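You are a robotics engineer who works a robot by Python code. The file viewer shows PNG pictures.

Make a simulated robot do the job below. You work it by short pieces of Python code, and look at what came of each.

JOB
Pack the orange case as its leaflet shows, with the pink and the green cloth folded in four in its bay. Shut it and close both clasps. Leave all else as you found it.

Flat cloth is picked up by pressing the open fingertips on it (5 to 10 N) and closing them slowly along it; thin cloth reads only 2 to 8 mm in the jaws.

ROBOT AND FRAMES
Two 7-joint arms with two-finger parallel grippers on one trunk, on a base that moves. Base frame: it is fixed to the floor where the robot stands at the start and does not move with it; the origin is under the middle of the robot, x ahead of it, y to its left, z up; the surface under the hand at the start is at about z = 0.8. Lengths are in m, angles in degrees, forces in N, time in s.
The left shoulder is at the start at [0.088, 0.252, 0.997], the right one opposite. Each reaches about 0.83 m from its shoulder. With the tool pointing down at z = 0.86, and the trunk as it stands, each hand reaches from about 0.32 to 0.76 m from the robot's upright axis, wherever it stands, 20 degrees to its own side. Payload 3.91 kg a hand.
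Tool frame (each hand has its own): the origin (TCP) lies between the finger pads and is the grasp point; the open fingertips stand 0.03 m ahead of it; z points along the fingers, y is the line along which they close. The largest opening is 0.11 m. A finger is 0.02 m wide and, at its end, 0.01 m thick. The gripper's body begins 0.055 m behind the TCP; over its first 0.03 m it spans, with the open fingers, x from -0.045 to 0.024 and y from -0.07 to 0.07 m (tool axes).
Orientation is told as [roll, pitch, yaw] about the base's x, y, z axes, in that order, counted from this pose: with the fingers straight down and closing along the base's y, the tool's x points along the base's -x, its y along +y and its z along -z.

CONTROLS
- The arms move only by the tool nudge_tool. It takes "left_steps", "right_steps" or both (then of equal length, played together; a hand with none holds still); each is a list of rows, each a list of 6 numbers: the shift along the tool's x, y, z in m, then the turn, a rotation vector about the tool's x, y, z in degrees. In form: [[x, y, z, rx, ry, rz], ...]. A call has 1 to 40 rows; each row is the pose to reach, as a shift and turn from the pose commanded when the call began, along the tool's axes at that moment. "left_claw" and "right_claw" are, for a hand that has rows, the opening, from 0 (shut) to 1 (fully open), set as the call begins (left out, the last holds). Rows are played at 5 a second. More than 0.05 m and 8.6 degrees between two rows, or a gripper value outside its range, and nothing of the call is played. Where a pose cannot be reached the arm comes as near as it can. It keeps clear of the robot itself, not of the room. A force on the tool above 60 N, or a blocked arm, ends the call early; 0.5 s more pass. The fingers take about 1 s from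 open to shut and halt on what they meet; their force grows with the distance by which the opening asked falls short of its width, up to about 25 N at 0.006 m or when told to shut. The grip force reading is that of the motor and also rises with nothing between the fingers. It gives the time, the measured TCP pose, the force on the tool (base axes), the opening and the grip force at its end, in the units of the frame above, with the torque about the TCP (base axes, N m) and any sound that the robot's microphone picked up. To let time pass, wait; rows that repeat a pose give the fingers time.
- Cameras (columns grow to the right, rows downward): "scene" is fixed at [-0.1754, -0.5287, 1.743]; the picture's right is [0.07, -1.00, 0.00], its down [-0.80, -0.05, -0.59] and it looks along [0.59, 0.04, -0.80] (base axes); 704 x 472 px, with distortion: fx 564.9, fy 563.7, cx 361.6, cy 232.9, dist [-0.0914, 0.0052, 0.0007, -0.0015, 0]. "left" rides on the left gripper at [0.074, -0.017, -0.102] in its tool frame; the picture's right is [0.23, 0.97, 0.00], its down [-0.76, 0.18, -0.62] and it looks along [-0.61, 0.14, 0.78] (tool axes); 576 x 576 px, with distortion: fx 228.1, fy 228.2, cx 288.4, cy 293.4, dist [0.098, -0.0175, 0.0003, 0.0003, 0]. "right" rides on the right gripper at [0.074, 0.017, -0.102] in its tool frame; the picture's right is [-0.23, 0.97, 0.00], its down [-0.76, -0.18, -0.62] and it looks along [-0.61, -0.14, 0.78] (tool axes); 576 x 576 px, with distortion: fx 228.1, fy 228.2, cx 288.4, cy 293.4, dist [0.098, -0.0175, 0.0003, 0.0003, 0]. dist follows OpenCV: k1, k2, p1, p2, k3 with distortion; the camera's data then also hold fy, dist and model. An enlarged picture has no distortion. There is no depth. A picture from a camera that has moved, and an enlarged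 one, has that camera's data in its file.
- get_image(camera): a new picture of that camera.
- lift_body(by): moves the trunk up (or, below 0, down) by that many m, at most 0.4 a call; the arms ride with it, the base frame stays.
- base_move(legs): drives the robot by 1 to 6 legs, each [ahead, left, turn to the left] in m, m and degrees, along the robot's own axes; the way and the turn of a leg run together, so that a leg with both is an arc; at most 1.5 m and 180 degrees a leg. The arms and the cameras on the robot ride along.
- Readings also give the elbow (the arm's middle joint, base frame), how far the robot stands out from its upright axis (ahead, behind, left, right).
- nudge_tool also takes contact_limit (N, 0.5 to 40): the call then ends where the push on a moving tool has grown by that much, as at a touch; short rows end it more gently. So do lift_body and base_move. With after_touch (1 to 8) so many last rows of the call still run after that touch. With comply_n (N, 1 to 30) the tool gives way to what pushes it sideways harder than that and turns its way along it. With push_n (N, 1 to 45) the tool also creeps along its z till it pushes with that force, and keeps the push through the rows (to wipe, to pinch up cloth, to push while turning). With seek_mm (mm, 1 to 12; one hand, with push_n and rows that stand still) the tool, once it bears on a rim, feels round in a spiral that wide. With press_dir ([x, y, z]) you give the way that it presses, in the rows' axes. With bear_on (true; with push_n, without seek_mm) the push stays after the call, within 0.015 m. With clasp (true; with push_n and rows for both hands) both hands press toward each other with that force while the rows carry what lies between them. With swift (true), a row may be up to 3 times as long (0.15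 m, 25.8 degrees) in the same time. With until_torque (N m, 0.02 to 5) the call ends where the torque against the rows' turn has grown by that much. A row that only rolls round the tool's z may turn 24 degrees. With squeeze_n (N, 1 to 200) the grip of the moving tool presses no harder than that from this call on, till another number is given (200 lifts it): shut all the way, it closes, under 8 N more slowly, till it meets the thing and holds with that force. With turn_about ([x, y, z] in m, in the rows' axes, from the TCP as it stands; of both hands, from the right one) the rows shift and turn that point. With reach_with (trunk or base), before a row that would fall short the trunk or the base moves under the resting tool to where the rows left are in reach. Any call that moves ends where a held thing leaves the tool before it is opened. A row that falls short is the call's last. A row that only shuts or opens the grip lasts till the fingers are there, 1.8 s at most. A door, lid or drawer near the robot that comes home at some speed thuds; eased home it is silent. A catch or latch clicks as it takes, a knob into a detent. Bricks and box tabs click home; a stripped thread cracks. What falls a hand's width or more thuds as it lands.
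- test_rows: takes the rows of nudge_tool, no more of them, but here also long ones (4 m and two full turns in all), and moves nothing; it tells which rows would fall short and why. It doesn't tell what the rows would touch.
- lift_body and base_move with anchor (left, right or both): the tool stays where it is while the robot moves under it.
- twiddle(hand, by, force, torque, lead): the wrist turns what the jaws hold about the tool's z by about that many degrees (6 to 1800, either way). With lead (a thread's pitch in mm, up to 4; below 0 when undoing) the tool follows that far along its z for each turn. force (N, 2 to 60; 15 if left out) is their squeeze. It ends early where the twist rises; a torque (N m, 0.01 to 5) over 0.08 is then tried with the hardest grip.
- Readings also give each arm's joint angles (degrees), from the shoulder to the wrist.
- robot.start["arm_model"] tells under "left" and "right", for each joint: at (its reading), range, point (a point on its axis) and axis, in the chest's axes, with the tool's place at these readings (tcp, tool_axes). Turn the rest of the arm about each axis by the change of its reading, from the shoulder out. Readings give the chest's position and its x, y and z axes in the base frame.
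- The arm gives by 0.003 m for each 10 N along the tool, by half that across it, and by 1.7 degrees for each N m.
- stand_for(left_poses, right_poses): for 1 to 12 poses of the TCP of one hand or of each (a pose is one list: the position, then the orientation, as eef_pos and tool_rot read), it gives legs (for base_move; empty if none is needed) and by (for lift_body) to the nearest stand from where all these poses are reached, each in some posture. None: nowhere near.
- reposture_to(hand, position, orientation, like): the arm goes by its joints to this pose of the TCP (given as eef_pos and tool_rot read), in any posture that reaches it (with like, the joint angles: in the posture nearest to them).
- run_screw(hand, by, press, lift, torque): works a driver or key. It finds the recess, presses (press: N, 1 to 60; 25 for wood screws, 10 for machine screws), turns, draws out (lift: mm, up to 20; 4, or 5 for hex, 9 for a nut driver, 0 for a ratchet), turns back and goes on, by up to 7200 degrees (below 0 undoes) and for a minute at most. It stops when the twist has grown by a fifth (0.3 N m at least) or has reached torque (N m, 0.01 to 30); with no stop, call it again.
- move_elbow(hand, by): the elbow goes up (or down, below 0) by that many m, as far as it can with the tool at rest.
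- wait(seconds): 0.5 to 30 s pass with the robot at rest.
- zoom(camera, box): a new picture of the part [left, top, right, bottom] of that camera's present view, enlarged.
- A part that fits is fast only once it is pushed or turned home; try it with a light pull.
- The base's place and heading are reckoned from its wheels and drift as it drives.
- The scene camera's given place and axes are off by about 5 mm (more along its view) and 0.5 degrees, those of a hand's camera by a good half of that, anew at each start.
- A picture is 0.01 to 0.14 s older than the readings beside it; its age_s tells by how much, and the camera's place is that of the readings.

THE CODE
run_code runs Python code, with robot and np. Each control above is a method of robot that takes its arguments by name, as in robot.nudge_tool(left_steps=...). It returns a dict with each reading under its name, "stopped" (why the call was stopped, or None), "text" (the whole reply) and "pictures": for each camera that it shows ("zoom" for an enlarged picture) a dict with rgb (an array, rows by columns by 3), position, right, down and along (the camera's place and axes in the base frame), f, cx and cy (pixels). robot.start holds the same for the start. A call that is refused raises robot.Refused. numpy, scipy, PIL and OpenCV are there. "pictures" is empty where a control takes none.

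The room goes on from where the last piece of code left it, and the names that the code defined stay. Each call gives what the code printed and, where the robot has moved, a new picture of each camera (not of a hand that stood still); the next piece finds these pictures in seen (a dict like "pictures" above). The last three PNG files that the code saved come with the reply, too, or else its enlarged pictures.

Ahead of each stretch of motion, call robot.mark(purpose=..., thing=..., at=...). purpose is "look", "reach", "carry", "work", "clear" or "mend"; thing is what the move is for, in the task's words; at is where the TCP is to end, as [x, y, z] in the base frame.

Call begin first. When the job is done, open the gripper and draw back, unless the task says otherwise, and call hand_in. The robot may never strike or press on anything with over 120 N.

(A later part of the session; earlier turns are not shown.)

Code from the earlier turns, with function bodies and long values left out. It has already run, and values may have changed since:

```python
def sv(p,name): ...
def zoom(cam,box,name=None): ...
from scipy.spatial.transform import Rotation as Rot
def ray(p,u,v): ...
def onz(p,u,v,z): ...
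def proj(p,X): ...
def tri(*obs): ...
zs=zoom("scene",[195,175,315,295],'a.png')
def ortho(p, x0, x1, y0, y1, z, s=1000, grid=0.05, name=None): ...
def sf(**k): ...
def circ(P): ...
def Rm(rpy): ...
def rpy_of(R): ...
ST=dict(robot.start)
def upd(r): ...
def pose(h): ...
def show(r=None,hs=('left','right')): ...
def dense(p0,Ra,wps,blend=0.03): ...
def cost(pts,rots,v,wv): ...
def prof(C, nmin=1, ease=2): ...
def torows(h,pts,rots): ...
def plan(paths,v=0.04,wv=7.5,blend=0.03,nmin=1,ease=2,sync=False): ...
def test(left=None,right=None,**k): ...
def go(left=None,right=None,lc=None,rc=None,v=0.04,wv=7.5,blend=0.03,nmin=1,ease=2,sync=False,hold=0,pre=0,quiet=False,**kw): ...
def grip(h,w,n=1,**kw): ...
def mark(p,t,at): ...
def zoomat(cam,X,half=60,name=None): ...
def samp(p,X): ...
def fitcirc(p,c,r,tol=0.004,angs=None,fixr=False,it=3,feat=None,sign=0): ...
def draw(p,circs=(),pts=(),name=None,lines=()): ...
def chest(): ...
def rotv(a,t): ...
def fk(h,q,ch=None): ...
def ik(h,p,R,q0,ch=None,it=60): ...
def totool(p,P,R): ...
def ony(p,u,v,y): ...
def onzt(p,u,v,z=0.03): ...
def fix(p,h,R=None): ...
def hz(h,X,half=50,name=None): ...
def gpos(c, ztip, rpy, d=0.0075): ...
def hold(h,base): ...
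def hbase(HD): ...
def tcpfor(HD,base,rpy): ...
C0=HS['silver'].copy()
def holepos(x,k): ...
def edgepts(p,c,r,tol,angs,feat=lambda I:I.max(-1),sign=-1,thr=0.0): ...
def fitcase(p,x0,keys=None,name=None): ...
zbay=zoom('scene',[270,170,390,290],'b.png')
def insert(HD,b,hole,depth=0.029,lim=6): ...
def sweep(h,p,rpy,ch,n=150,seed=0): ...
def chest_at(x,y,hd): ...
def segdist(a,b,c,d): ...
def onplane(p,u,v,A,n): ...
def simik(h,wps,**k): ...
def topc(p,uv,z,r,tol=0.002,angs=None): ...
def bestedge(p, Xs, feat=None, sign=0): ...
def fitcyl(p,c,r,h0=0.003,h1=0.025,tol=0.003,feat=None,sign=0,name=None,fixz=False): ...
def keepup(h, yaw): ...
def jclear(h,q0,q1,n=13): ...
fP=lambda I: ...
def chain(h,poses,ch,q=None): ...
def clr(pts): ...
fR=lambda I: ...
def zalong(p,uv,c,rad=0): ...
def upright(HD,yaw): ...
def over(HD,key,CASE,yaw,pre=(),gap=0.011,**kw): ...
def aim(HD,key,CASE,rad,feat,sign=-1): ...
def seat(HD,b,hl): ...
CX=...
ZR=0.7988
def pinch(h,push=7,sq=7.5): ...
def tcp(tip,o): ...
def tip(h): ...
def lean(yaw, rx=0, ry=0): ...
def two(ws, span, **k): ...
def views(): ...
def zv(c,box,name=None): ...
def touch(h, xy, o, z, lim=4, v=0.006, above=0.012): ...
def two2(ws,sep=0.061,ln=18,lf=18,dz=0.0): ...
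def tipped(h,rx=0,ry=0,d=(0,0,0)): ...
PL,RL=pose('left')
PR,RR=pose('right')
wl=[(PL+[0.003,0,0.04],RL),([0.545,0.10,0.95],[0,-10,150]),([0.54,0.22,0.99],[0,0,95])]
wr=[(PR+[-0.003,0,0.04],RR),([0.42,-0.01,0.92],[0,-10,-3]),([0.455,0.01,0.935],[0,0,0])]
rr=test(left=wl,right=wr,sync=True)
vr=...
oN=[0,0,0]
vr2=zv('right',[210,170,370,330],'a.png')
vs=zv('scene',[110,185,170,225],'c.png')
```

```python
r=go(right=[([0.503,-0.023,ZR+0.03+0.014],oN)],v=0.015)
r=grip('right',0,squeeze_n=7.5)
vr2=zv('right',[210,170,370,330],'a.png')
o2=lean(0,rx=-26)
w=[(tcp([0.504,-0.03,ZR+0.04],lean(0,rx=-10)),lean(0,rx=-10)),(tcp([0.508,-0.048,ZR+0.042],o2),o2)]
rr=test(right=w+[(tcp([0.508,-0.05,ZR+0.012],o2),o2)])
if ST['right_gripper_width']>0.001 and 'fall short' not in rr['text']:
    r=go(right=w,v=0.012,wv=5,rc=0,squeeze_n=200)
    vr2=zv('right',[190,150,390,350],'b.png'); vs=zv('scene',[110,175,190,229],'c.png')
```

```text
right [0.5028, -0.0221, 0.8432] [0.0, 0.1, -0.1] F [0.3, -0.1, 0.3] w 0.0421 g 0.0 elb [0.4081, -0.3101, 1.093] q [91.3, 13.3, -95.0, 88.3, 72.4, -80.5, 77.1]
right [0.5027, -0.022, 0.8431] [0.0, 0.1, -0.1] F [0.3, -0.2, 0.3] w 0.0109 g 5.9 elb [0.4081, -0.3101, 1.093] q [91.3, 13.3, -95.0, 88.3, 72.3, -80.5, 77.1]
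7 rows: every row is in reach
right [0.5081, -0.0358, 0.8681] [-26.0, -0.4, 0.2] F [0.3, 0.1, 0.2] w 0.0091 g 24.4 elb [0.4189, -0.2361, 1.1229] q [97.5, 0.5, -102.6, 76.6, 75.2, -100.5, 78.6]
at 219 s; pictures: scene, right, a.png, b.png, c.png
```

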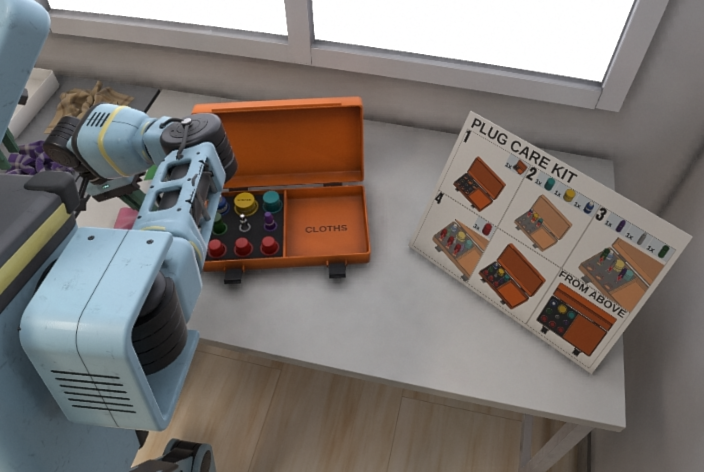

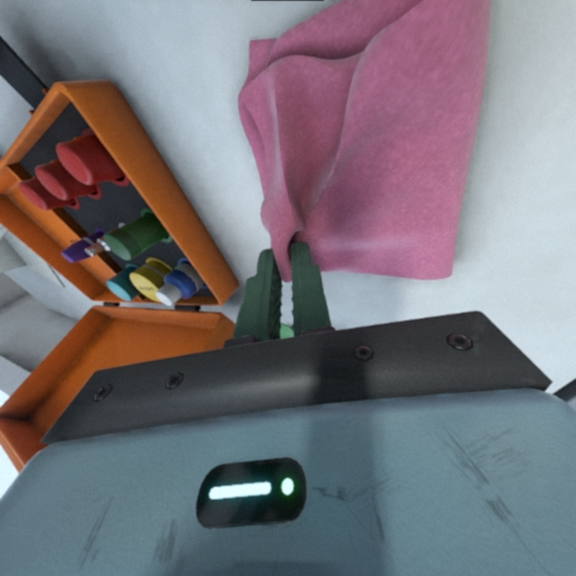

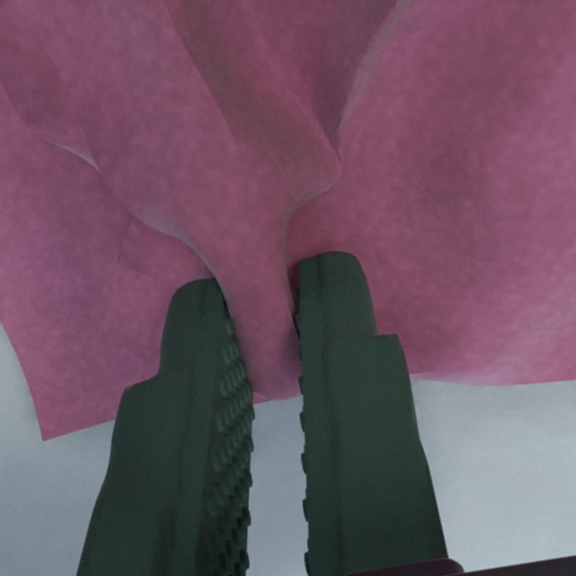

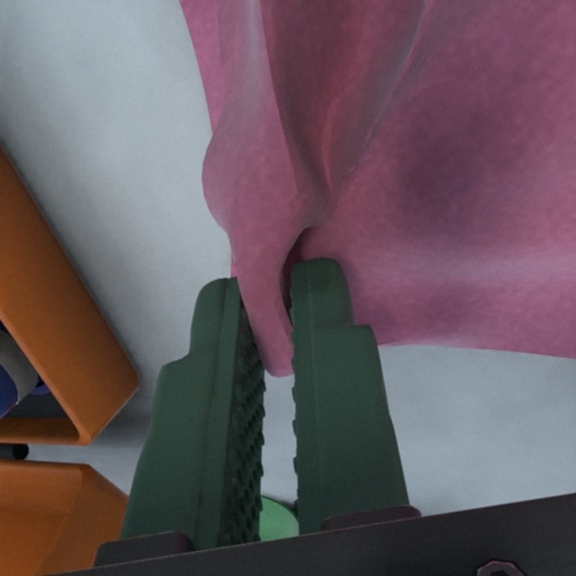

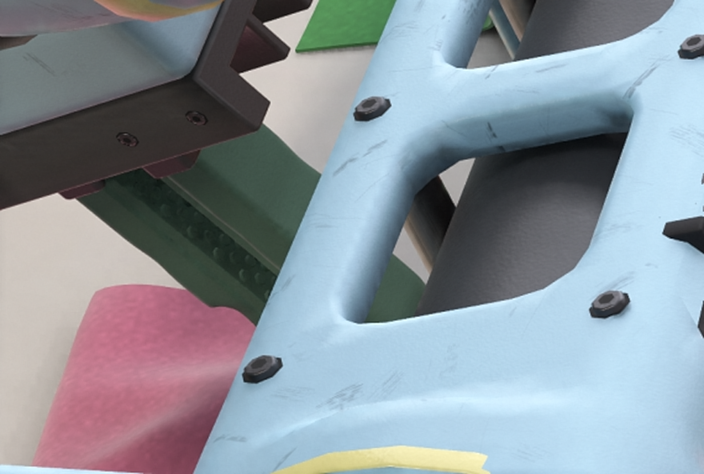

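```python
o2=lean(0,rx=-26)
r=go(right=[(tcp([0.510,-0.054,ZR+0.03],o2),o2),(tcp([0.511,-0.055,ZR+0.017],o2),o2)],v=0.01,blend=0.005)
r=grip('right',0.03)
PR,RR=pose('right')
mark('reach','pink cloth',[0.45,0.035,0.84])
r=go(right=[(PR+[0,0.012,0.035],RR),([0.47,0.02,0.925],[0,0,3])],v=0.025,blend=0.02)
V=views()
vr=zv('right',[150,50,410,310],'b.png')
ortho(vr,0.36,0.60,-0.12,0.16,ZR+0.006,s=3000,grid=0.02,name='a.png')
vs=zv('scene',[90,185,180,245],'c.png')
```

```text
right [0.5108, -0.0414, 0.8421] [-25.9, 0.2, 0.2] F [0.5, 0.1, 0.2] w 0.0091 g 24.8 elb [0.415, -0.2359, 1.1082] q [95.0, 0.5, -103.7, 73.9, 73.4, -98.3, 76.9]
right [0.5108, -0.0414, 0.8423] [-25.9, 0.2, 0.2] F [0.6, -0.1, 0.5] w 0.0299 g 0.1 elb [0.415, -0.2359, 1.1082] q [95.0, 0.5, -103.7, 74.0, 73.4, -98.3, 76.9]
right [0.4701, 0.0194, 0.9259] [0.1, 0.2, 2.9] F [0.4, -0.3, -0.3] w 0.0299 g 0.1 elb [0.42, -0.2851, 1.1261] q [97.1, 9.1, -89.9, 95.1, 77.7, -89.2, 83.1]
at 223 s; pictures: scene, right, b.png, a.png, c.png
```

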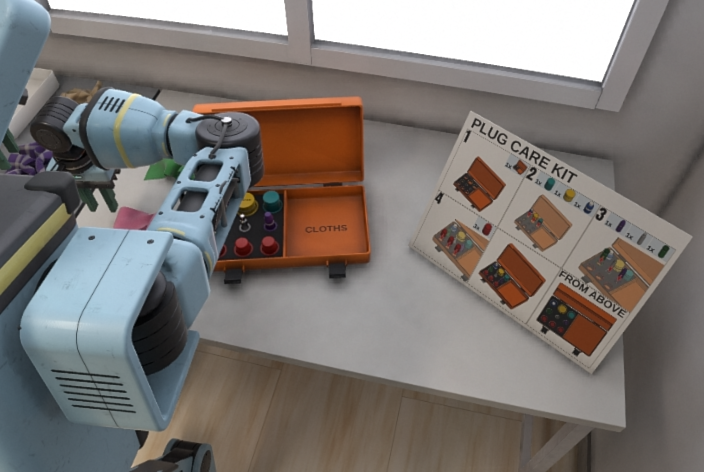

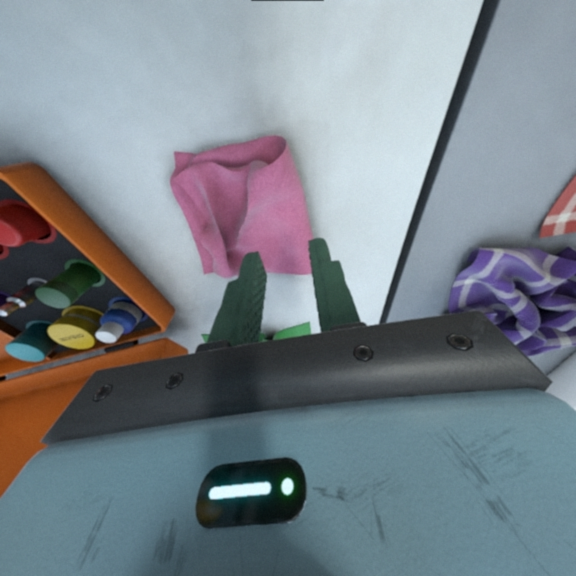

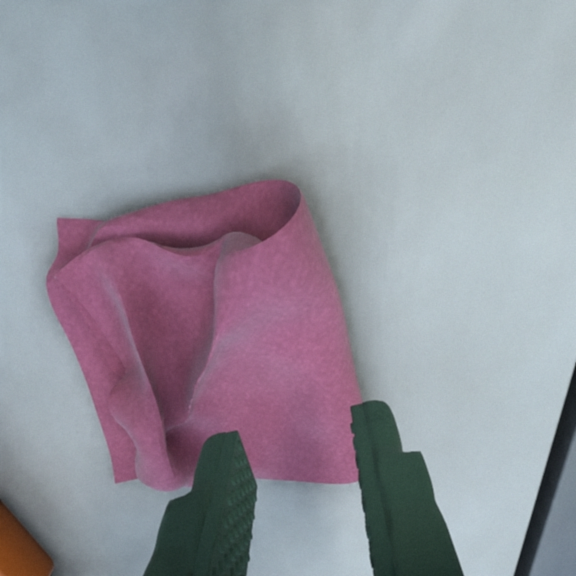

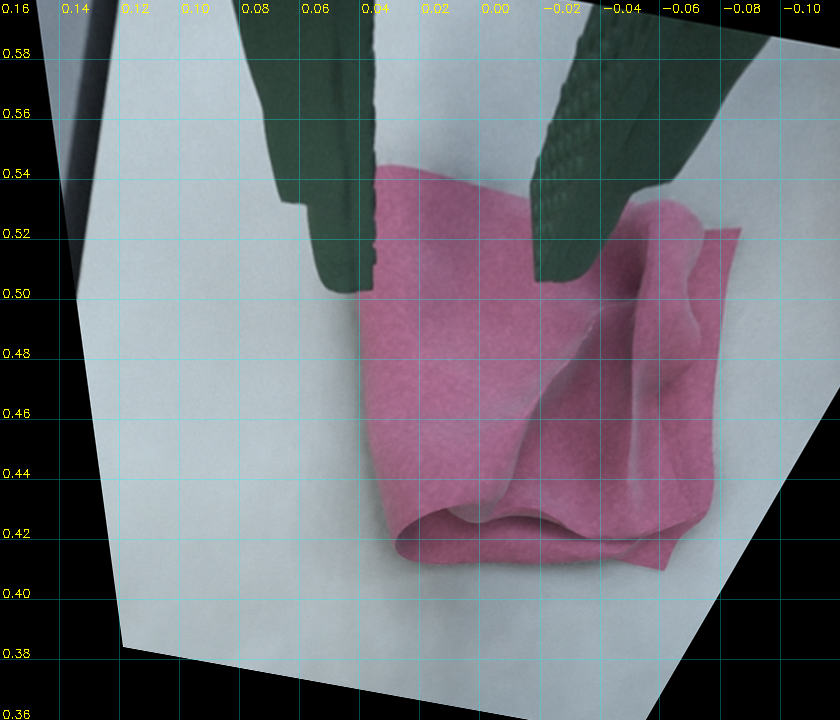

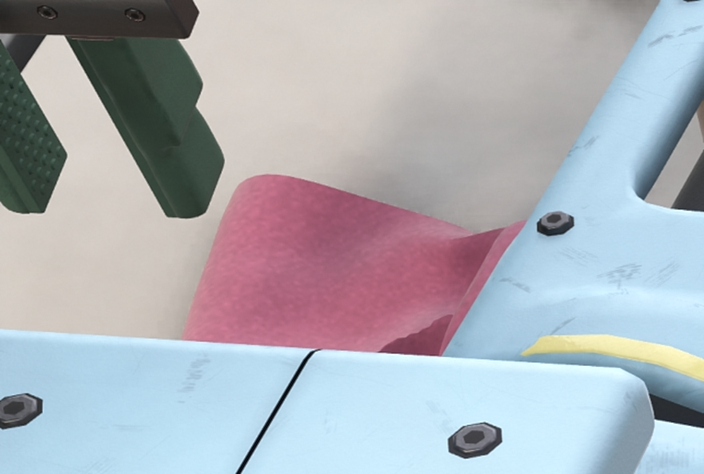

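```python
def s2r(X):
    # scene frame at the start -> the right arm's frame now, by the ring pattern
    return np.array([CX[0],CX[1],CX[2]])+Rot.from_euler('z',CX[3],degrees=True).apply(np.array(X)-C0)
BAY={k:s2r(onz(p,u,v,0.839)) for k,(p,u,v) in dict(BR=(zbay,484,67),FR=(zbay,505,323),FL=(zbay,180,343),BL=(zs,484,68)).items()}
print(BAY); BC=np.mean(list(BAY.values()),0); print(BC, np.linalg.norm(BAY['BR']-BAY['BL']),np.linalg.norm(BAY['BR']-BAY['FR']))
oN=[0,0,1]
mark('reach','pink cloth',[0.474,0.0275,ZR+0.038])
r=go(right=[([0.474,0.0275,ZR+0.03+0.035],oN),([0.474,0.0275,ZR+0.03+0.008],oN)],rc=0.038,v=0.018,blend=0.01)
vr2=zv('right',[190,150,390,350],'a.png')
```

```text
{'BR': array([ 0.6157, -0.4738,  0.8292]), 'FR': array([ 0.4495, -0.497 ,  0.8292]), 'FL': array([ 0.425 , -0.3387,  0.8292]), 'BL': array([ 0.5892, -0.3168,  0.8292])}
[ 0.5199 -0.4066  0.8292] 0.15924817822373455 0.16782122004725472
right [0.4742, 0.0282, 0.8361] [0.1, 0.0, 1.1] F [0.5, -0.2, 0.5] w 0.038 g 0.1 elb [0.409, -0.2681, 1.085] q [90.4, 6.1, -96.4, 86.5, 71.1, -80.8, 81.8]
at 224 s; pictures: scene, right, a.png
```

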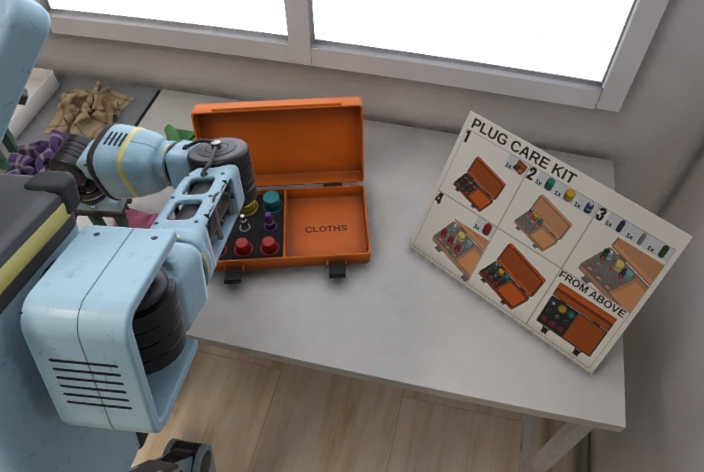

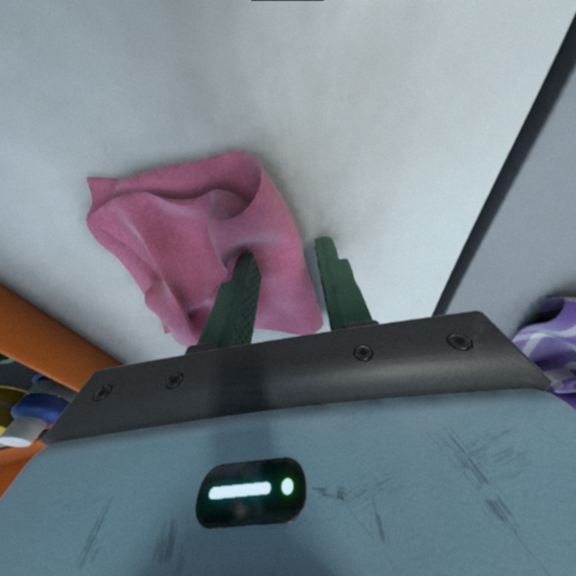

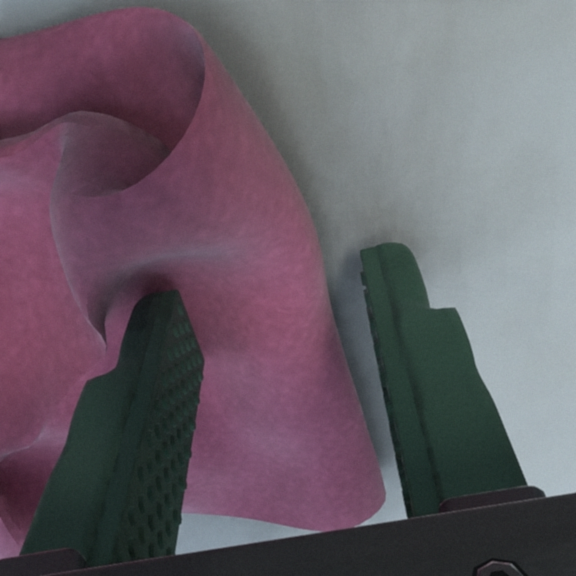

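```python
import inspect
V=views()
from PIL import Image
for k in V: Image.fromarray(V[k]['rgb']).save(f'/tmp/v_{k}.png')
print(pose('right'),pose('left'))
```

```text
(array([0.4742, 0.0282, 0.8361]), array([[-0.9998, -0.0192, -0.    ],
       [-0.0192,  0.9998,  0.0017],
       [ 0.    ,  0.0017, -1.    ]])) (array([0.5395, 0.22  , 0.9906]), array([[ 0.0872, -0.9962,  0.0036],
       [-0.9962, -0.0872, -0.0014],
       [ 0.0017, -0.0035, -1.    ]]))
at 224 s; pictures: v_left.png, v_right.png, v_scene.png
```

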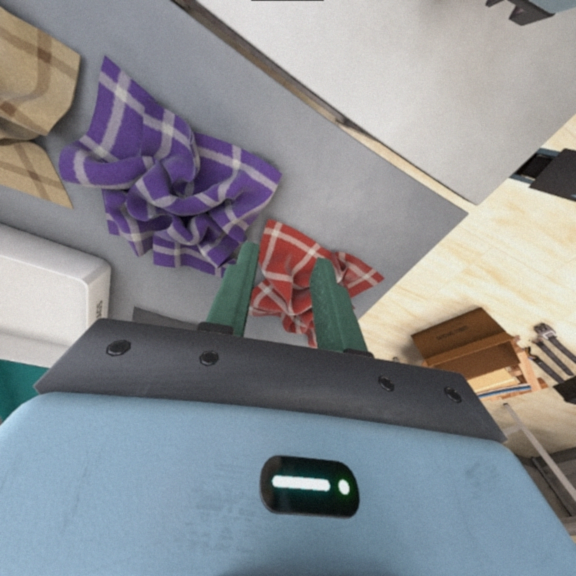

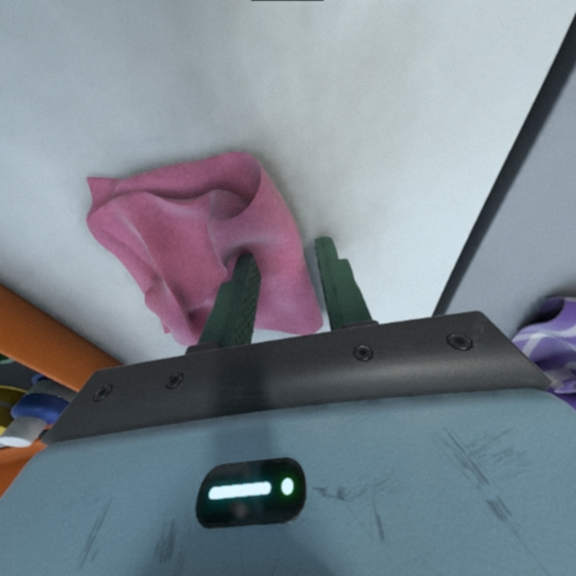

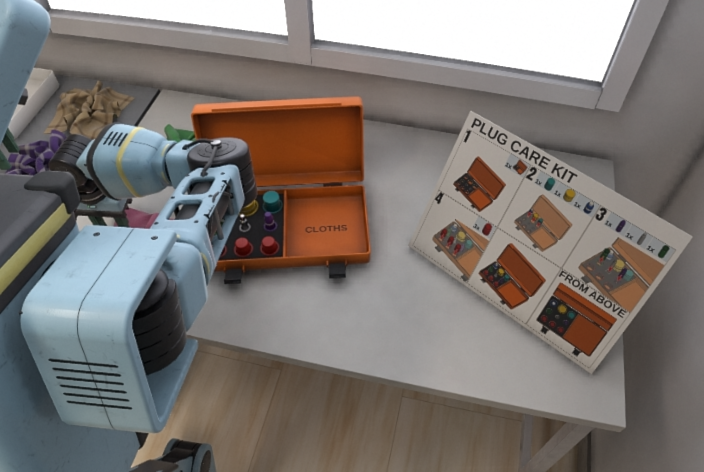

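```python
print({k:ST[k] for k in ST if 'force' in k or 'open' in k})
p=zv('right',[170,130,400,360],'/tmp/z1.png')
ortho(V['right'],0.36,0.60,-0.14,0.10,ZR+0.005,s=3000,grid=0.02,name='/tmp/o1.png')
ortho(V['left'],0.36,0.86,-0.2,0.2,ZR+0.005,s=1500,grid=0.05,name='/tmp/o2.png')
```

```text
{'left_ft_force': [-0.6, 0.2, 0.6], 'left_grip_force': 0.0, 'right_ft_force': [0.5, -0.2, 0.5], 'right_grip_force': 0.1, 'left_mean force': [-0.49, 0.12, 0.56], 'right_mean force': [0.6, -0.02, 0.38]}
at 224 s; pictures: z1.png, o1.png, o2.png
```

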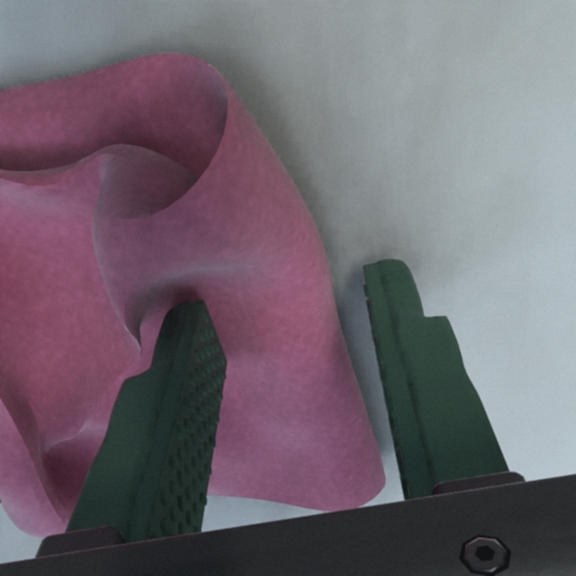

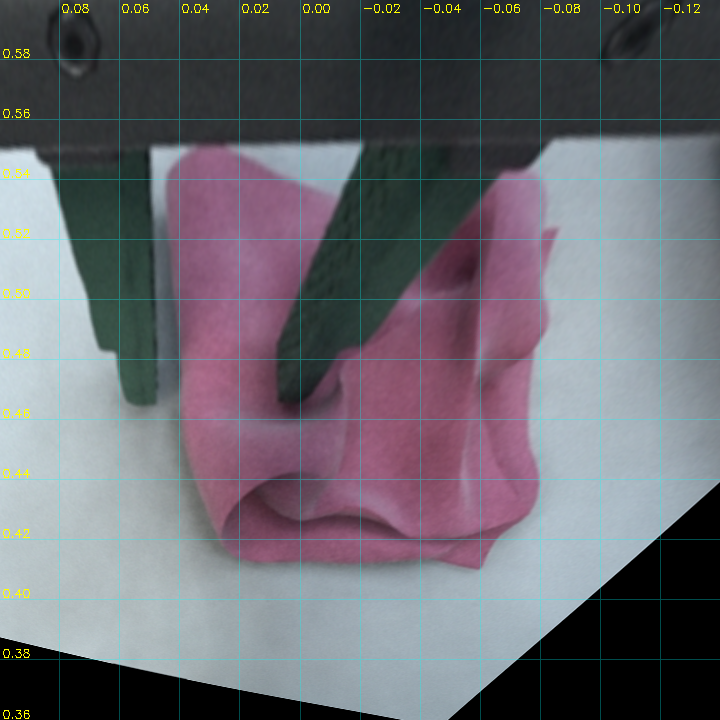

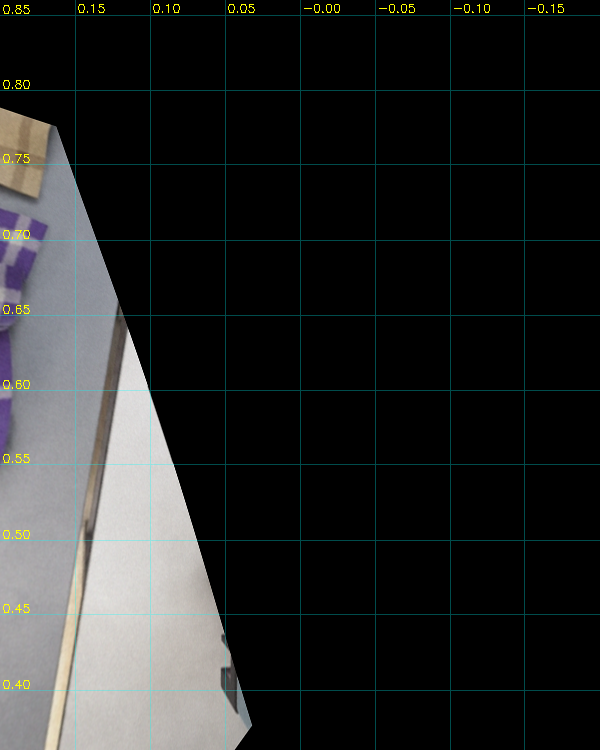

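```python
mark('reach','pink cloth',[0.474,0.029,0.832])
r=go(right=[tipped('right',rx=-3,d=(0,0,-0.0045))],v=0.004,wv=2,ease=1,contact_limit=3)
print(tip('right')[2]-ZR)
r=grip('right',0,n=4,squeeze_n=7.5)
p=zv('right',[170,130,400,360],'/tmp/z1.png')
```

```text
right [0.474, 0.0296, 0.8317] [-3.0, -0.1, 1.0] F [0.5, -0.1, 0.5] w 0.038 g 0.1 elb [0.4088, -0.2561, 1.085] q [90.5, 4.0, -97.4, 84.3, 71.0, -82.8, 82.1]
0.0029411595873440888
right [0.4744, 0.0299, 0.832] [-3.1, -0.2, 1.0] F [0.3, -0.2, 3.1] w 0.0107 g 7.1 elb [0.4091, -0.2548, 1.0851] q [90.5, 3.9, -97.4, 84.1, 70.9, -82.9, 82.0]
at 228 s; pictures: scene, right, z1.png
```

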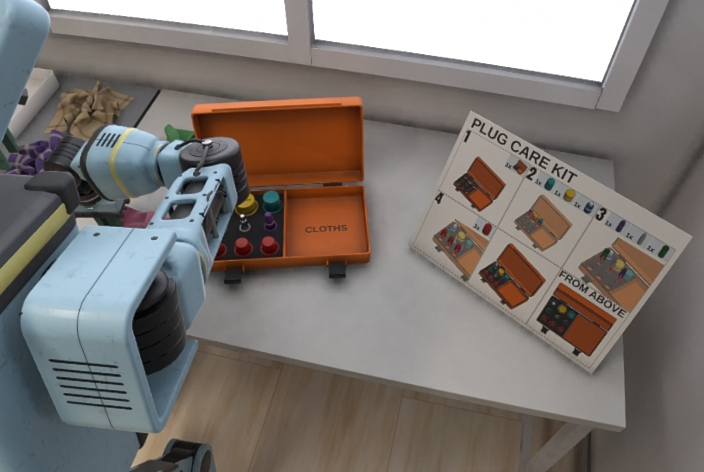

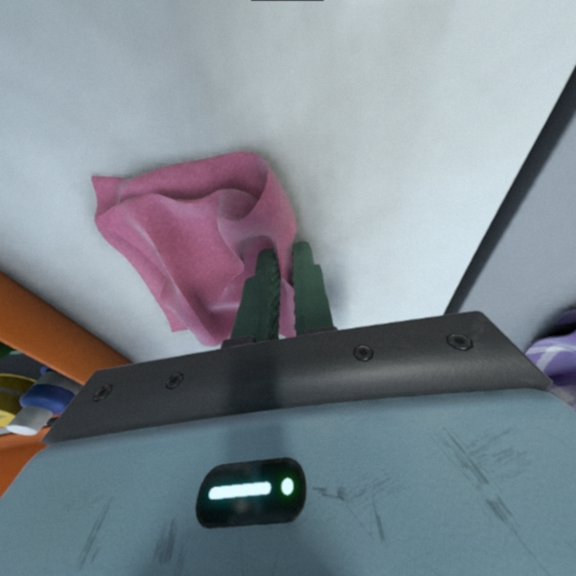

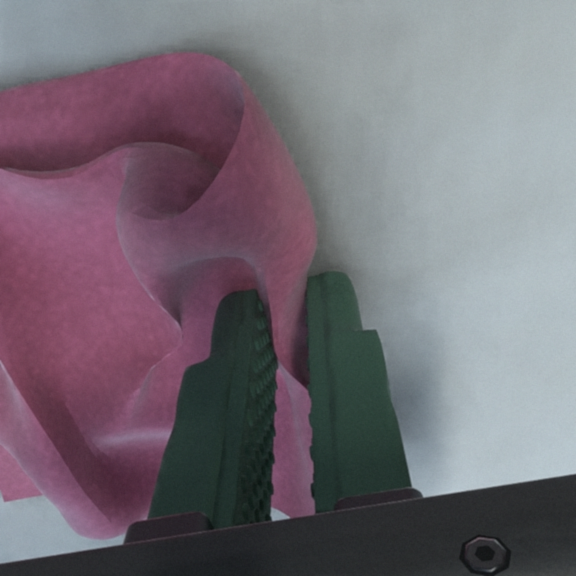

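```python
mark('carry','pink cloth',[0.515,-0.36,0.85])
w=[([0.475,0.018,ZR+0.03+0.06],[0,0,1]),([0.477,-0.02,ZR+0.03+0.14],[0,0,3]),([0.482,-0.07,ZR+0.03+0.205],[0,0,5])]
r=go(right=w,v=0.022,rc=0,squeeze_n=200)
V=views()
p=zv('right',[130,110,440,420],'/tmp/z1.png')
p=zoom('scene',[100,130,260,290],'/tmp/z2.png')
```

```text
right [0.482, -0.0702, 1.0334] [0.1, 0.2, 5.0] F [0.2, -0.2, -0.2] w 0.0039 g 25.0 elb [0.4109, -0.368, 1.1869] q [106.6, 23.7, -82.4, 106.1, 89.3, -96.8, 77.0]
at 232 s; pictures: scene, right, z1.png, z2.png
```

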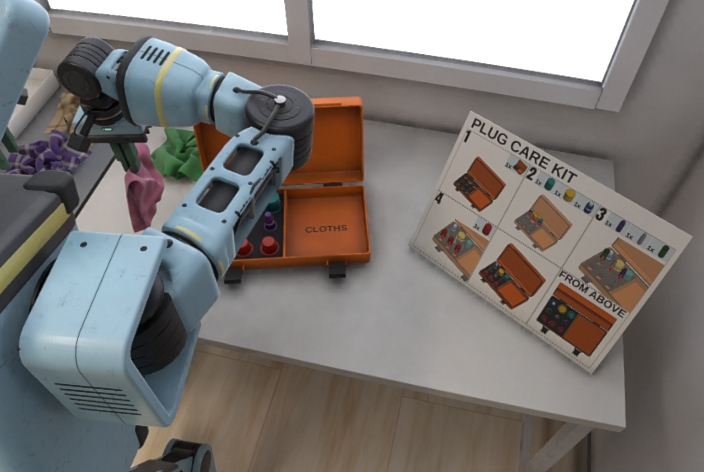

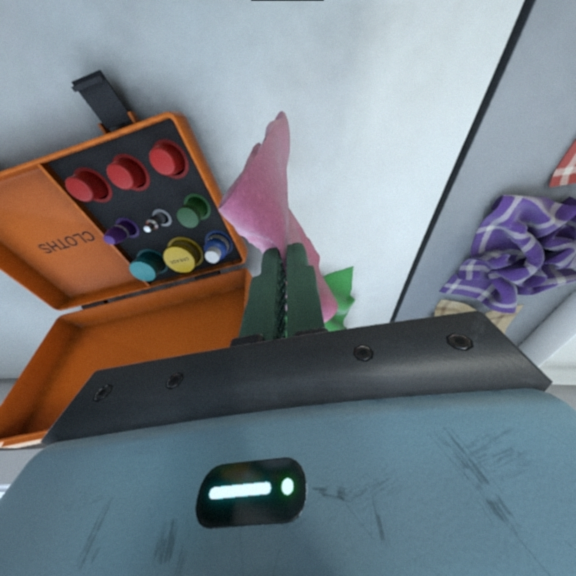

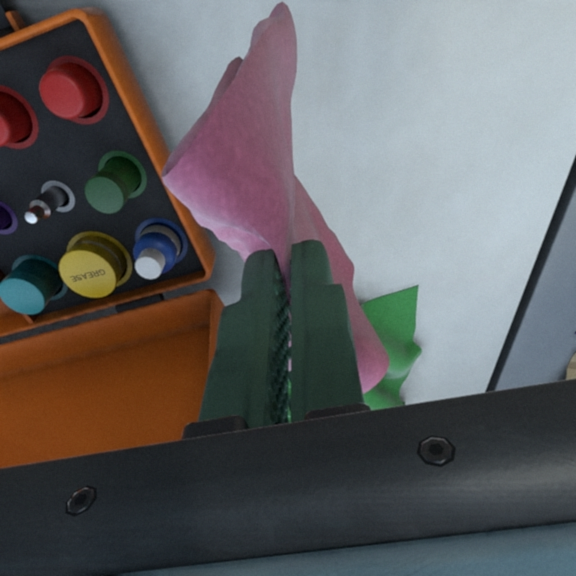

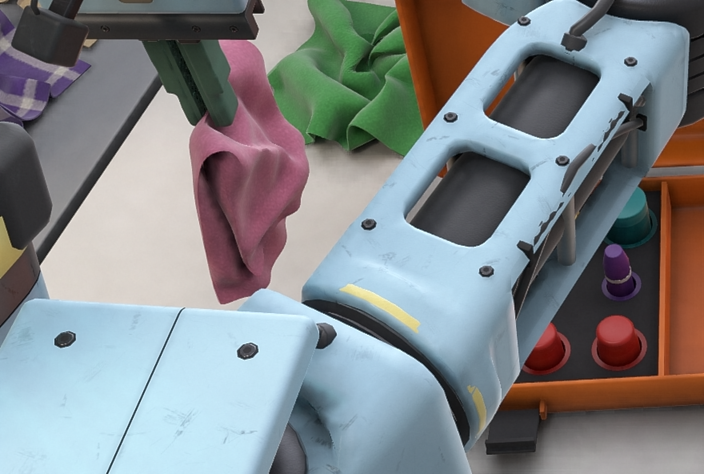

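```python
pr=zv('right',[130,110,440,420]); ps=zoom('scene',[100,130,260,290])
X=tri((pr,283,4),(ps,222,303)); print(X, tip('right'))
X=tri((pr,165,178),(ps,200,165)); print(X)
X=tri((pr,385,365),(ps,245,42)); print(X)
print(fitcase(V['right'],CX))
```

```text
(array([ 0.4134, -0.0646,  0.907 ]), [0.0014, 0.0014]) [ 0.4819 -0.0702  1.0034]
(array([ 0.4334, -0.0902,  1.0274]), [0.006, 0.006])
(array([ 0.608 , -0.0287,  0.9319]), [0.0096, 0.0096])
case [ 0.4992 -0.2421  0.823   1.0558] n 164 inl 0.82
[ 0.4992 -0.2421  0.823   1.0558]
at 232 s; pictures: 502_zoom.png, 503_zoom.png
```

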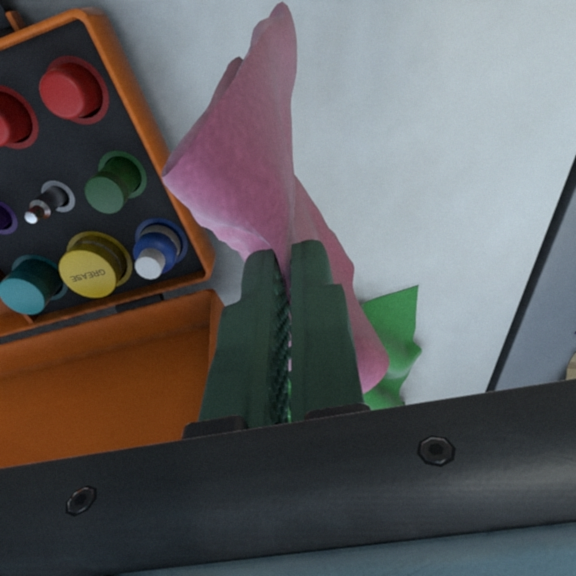

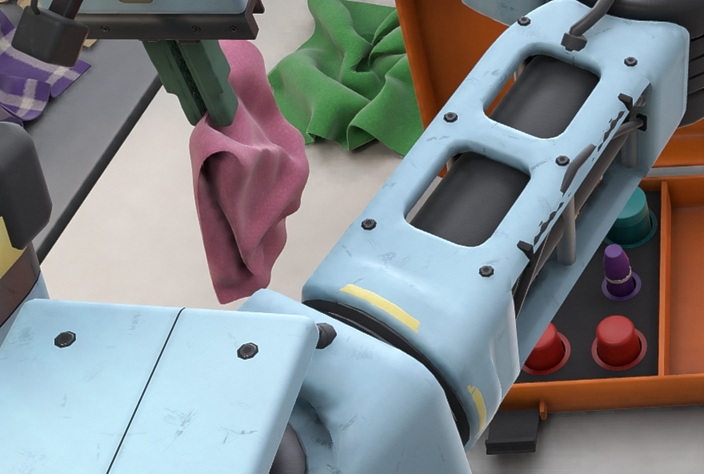

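```python
ub=np.array([np.cos(np.radians(8.2)),np.sin(np.radians(8.2))]); vb=np.array([-ub[1],ub[0]])
def bayp(s,h,d=0.0): return np.r_[np.array(BC[:2])+s*vb+d*ub,ZR+0.03+h]
w=[([0.492,-0.22,ZR+0.03+0.212],[0,0,7]),(bayp(0.0,0.195,-0.006),[0,0,8]),(bayp(-0.042,0.15,-0.002),[0,0,8])]
t=test(right=w,v=0.028)
if 'fall short' not in t['text']:
    mark('carry','pink cloth',bayp(0.05,0.018))
    r=go(right=w,v=0.028)
    V=views()
    p=zv('right',[110,80,460,430],'/tmp/z1.png')
    p=zoom('scene',[250,130,410,290],'/tmp/z2.png')
```

```text
17 rows: every row is in reach
right [0.5242, -0.4485, 0.9792] [-0.2, -0.3, 8.1] F [0.1, 0.2, 0.0] w 0.0039 g 25.0 elb [0.236, -0.5629, 1.175] q [97.5, 69.3, -79.9, 97.1, 85.3, -89.1, 19.2]
at 236 s; pictures: scene, right, z1.png, z2.png
```

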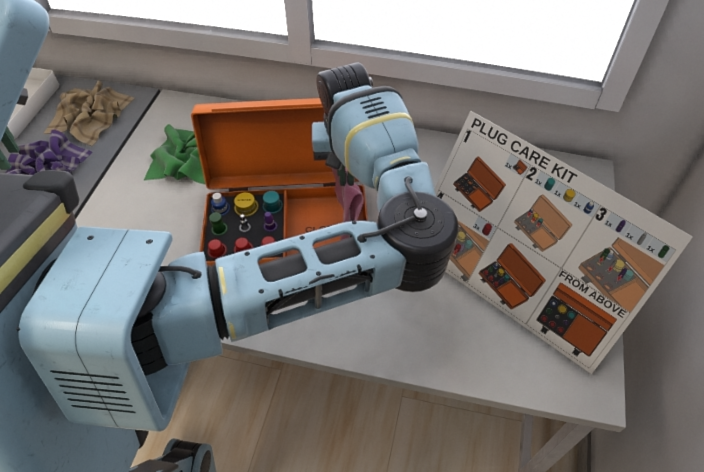

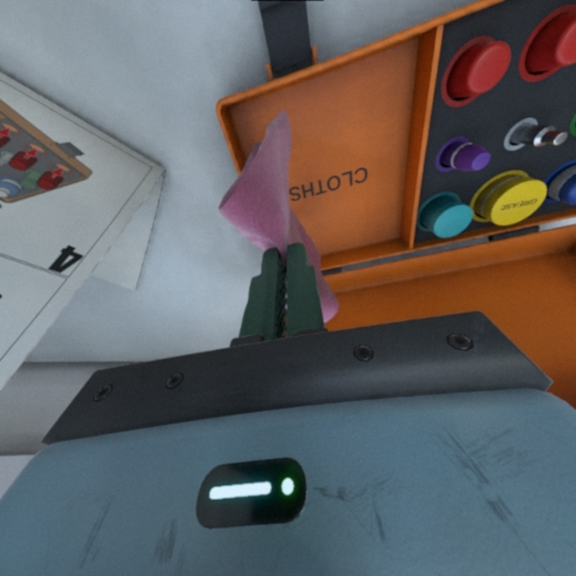

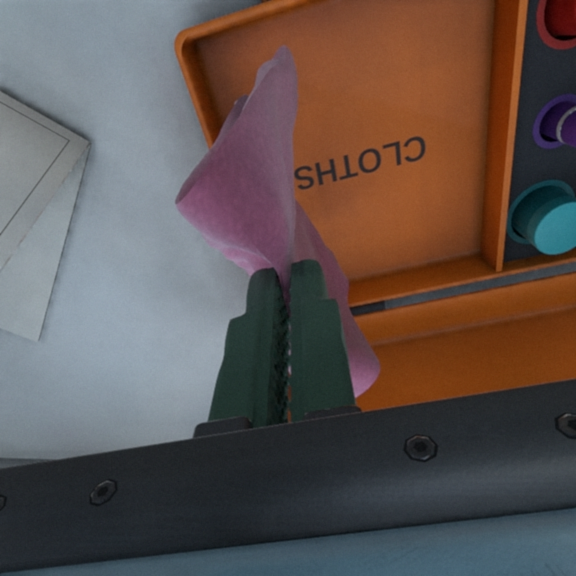

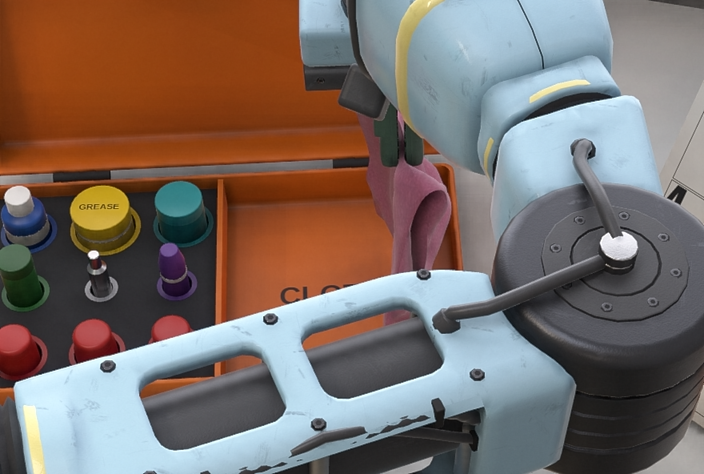

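```python
w=[(bayp(-0.042,0.122,-0.001),[0,0,8]),(bayp(-0.022,0.098,-0.001),[0,0,8]),(bayp(0.012,0.072,-0.001),lean(8,-3)),(bayp(0.040,0.040,-0.001),lean(8,-5)),(bayp(0.050,0.019,-0.001),lean(8,-5))]
t=test(right=w,v=0.014,blend=0.015)
if 'fall short' not in t['text']:
    r=go(right=w,v=0.014,blend=0.015)
    V=views()
    p=zv('right',[60,60,460,460],'/tmp/z1.png')
    p=zoom('scene',[250,130,410,290],'/tmp/z2.png')
```

```text
14 rows: every row is in reach
right [0.5111, -0.3572, 0.8479] [-4.7, 0.6, 7.7] F [0.6, -0.4, 0.7] w 0.0039 g 24.7 elb [0.2819, -0.528, 1.1269] q [88.4, 58.0, -90.2, 100.8, 71.7, -77.8, 37.9]
at 239 s; pictures: scene, right, z1.png, z2.png
```

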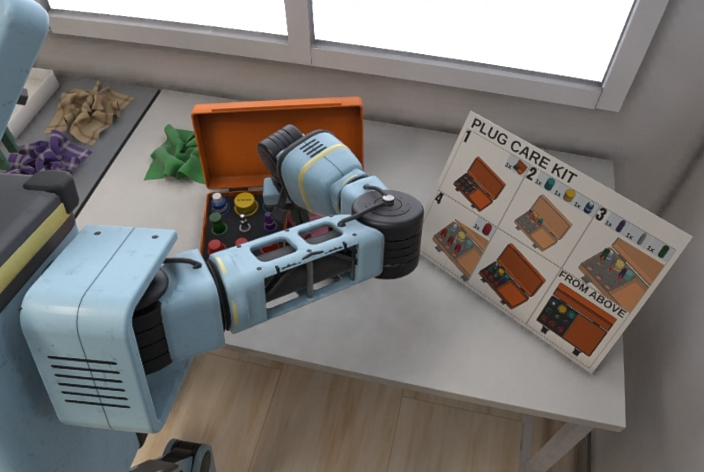

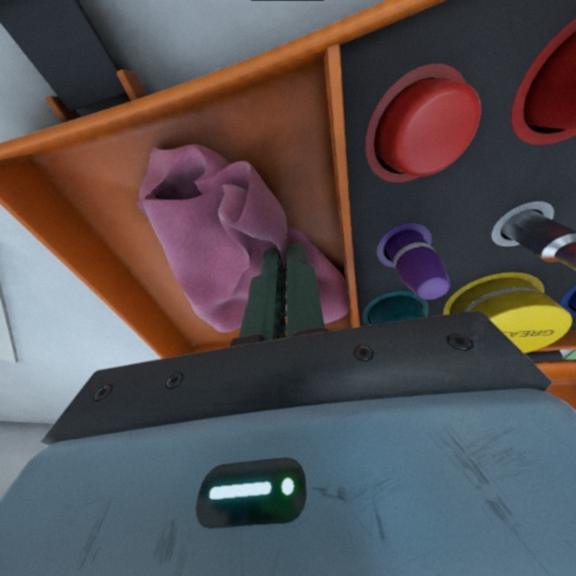

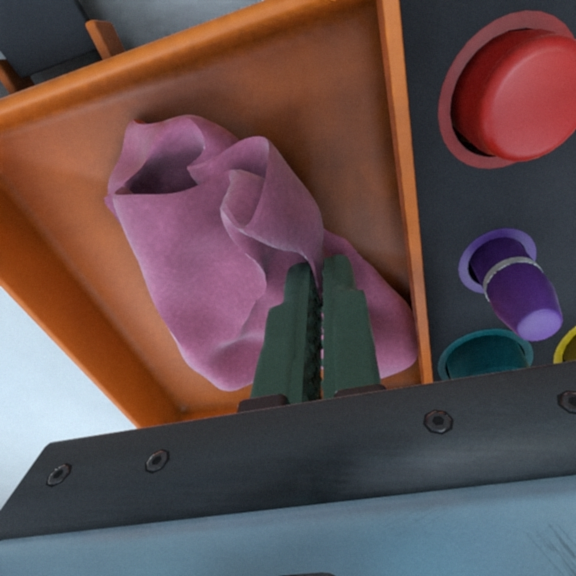

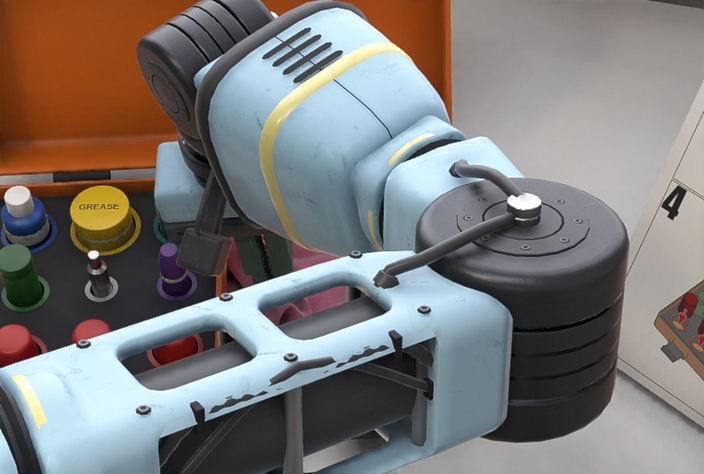

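```python
ortho(V['right'],0.42,0.64,-0.51,-0.29,ZR+0.008,s=3500,grid=0.02,name='/tmp/o1.png')
ortho(V['right'],0.42,0.64,-0.51,-0.29,ZR+0.025,s=3500,grid=0.02,name='/tmp/o2.png')
p=zv('right',[120,120,360,360],'/tmp/z1.png')
```

```text
at 239 s; pictures: o1.png, o2.png, z1.png
```

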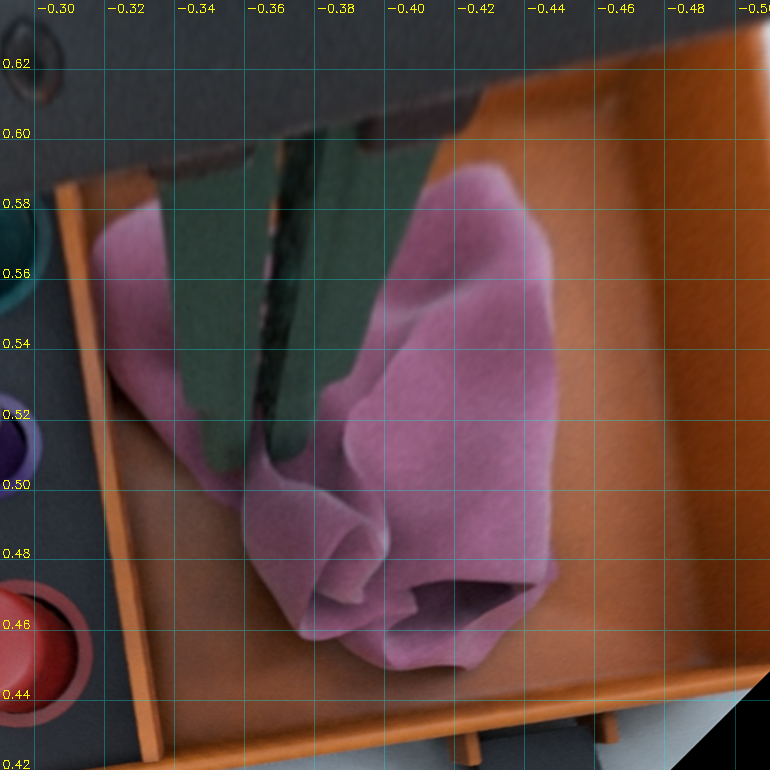

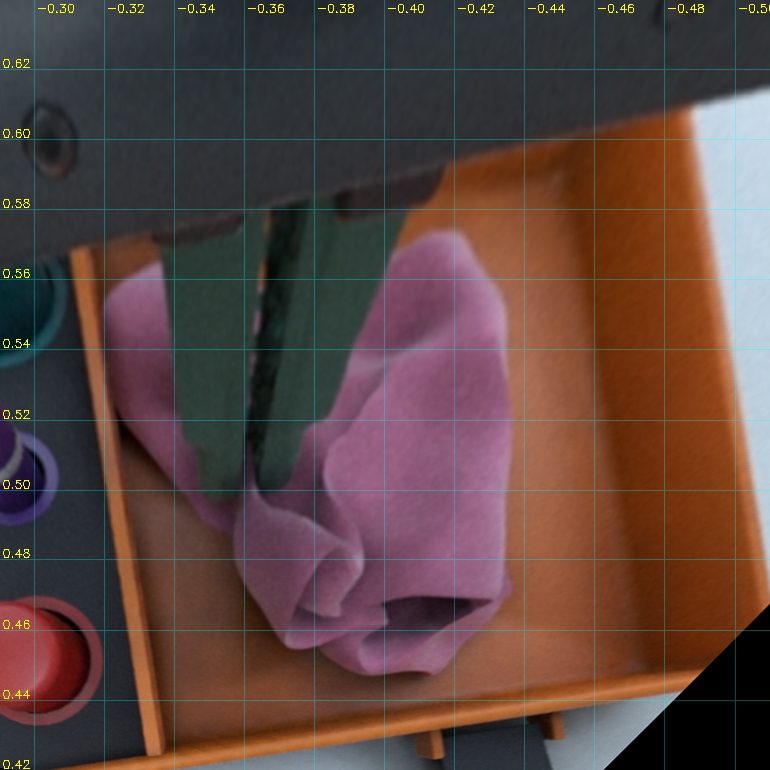

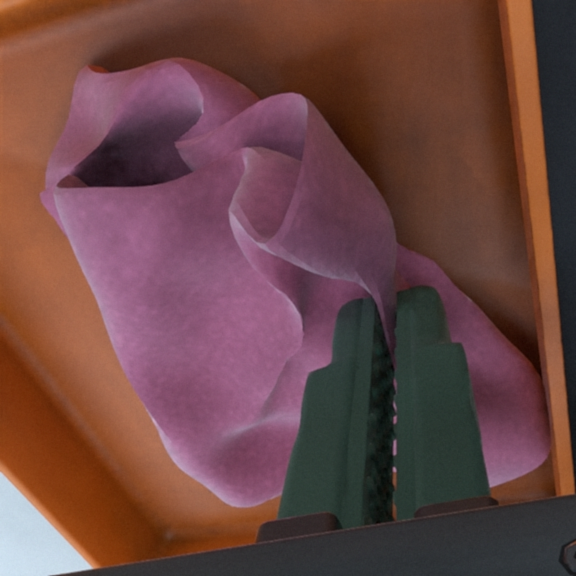

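```python
mark('work','pink cloth',bayp(0.062,0.02))
w=[(bayp(0.060,0.034,-0.003),lean(-5,-3)),(bayp(0.063,0.028,-0.004),lean(-20,-2))]
r=go(right=w,v=0.006,wv=4,blend=0.005,contact_limit=4)
V=views()
ortho(V['right'],0.42,0.64,-0.51,-0.29,ZR+0.015,s=3500,grid=0.02,name='/tmp/o1.png')
p=zv('right',[110,110,390,390],'/tmp/z1.png')
```

```text
right [0.507, -0.3448, 0.8565] [-1.9, -0.3, -19.8] F [0.5, -0.1, 0.1] w 0.0039 g 25.2 elb [0.2781, -0.5291, 1.123] q [86.2, 58.4, -86.0, 102.4, 73.3, -78.8, 65.3]
at 241 s; pictures: scene, right, o1.png, z1.png
```

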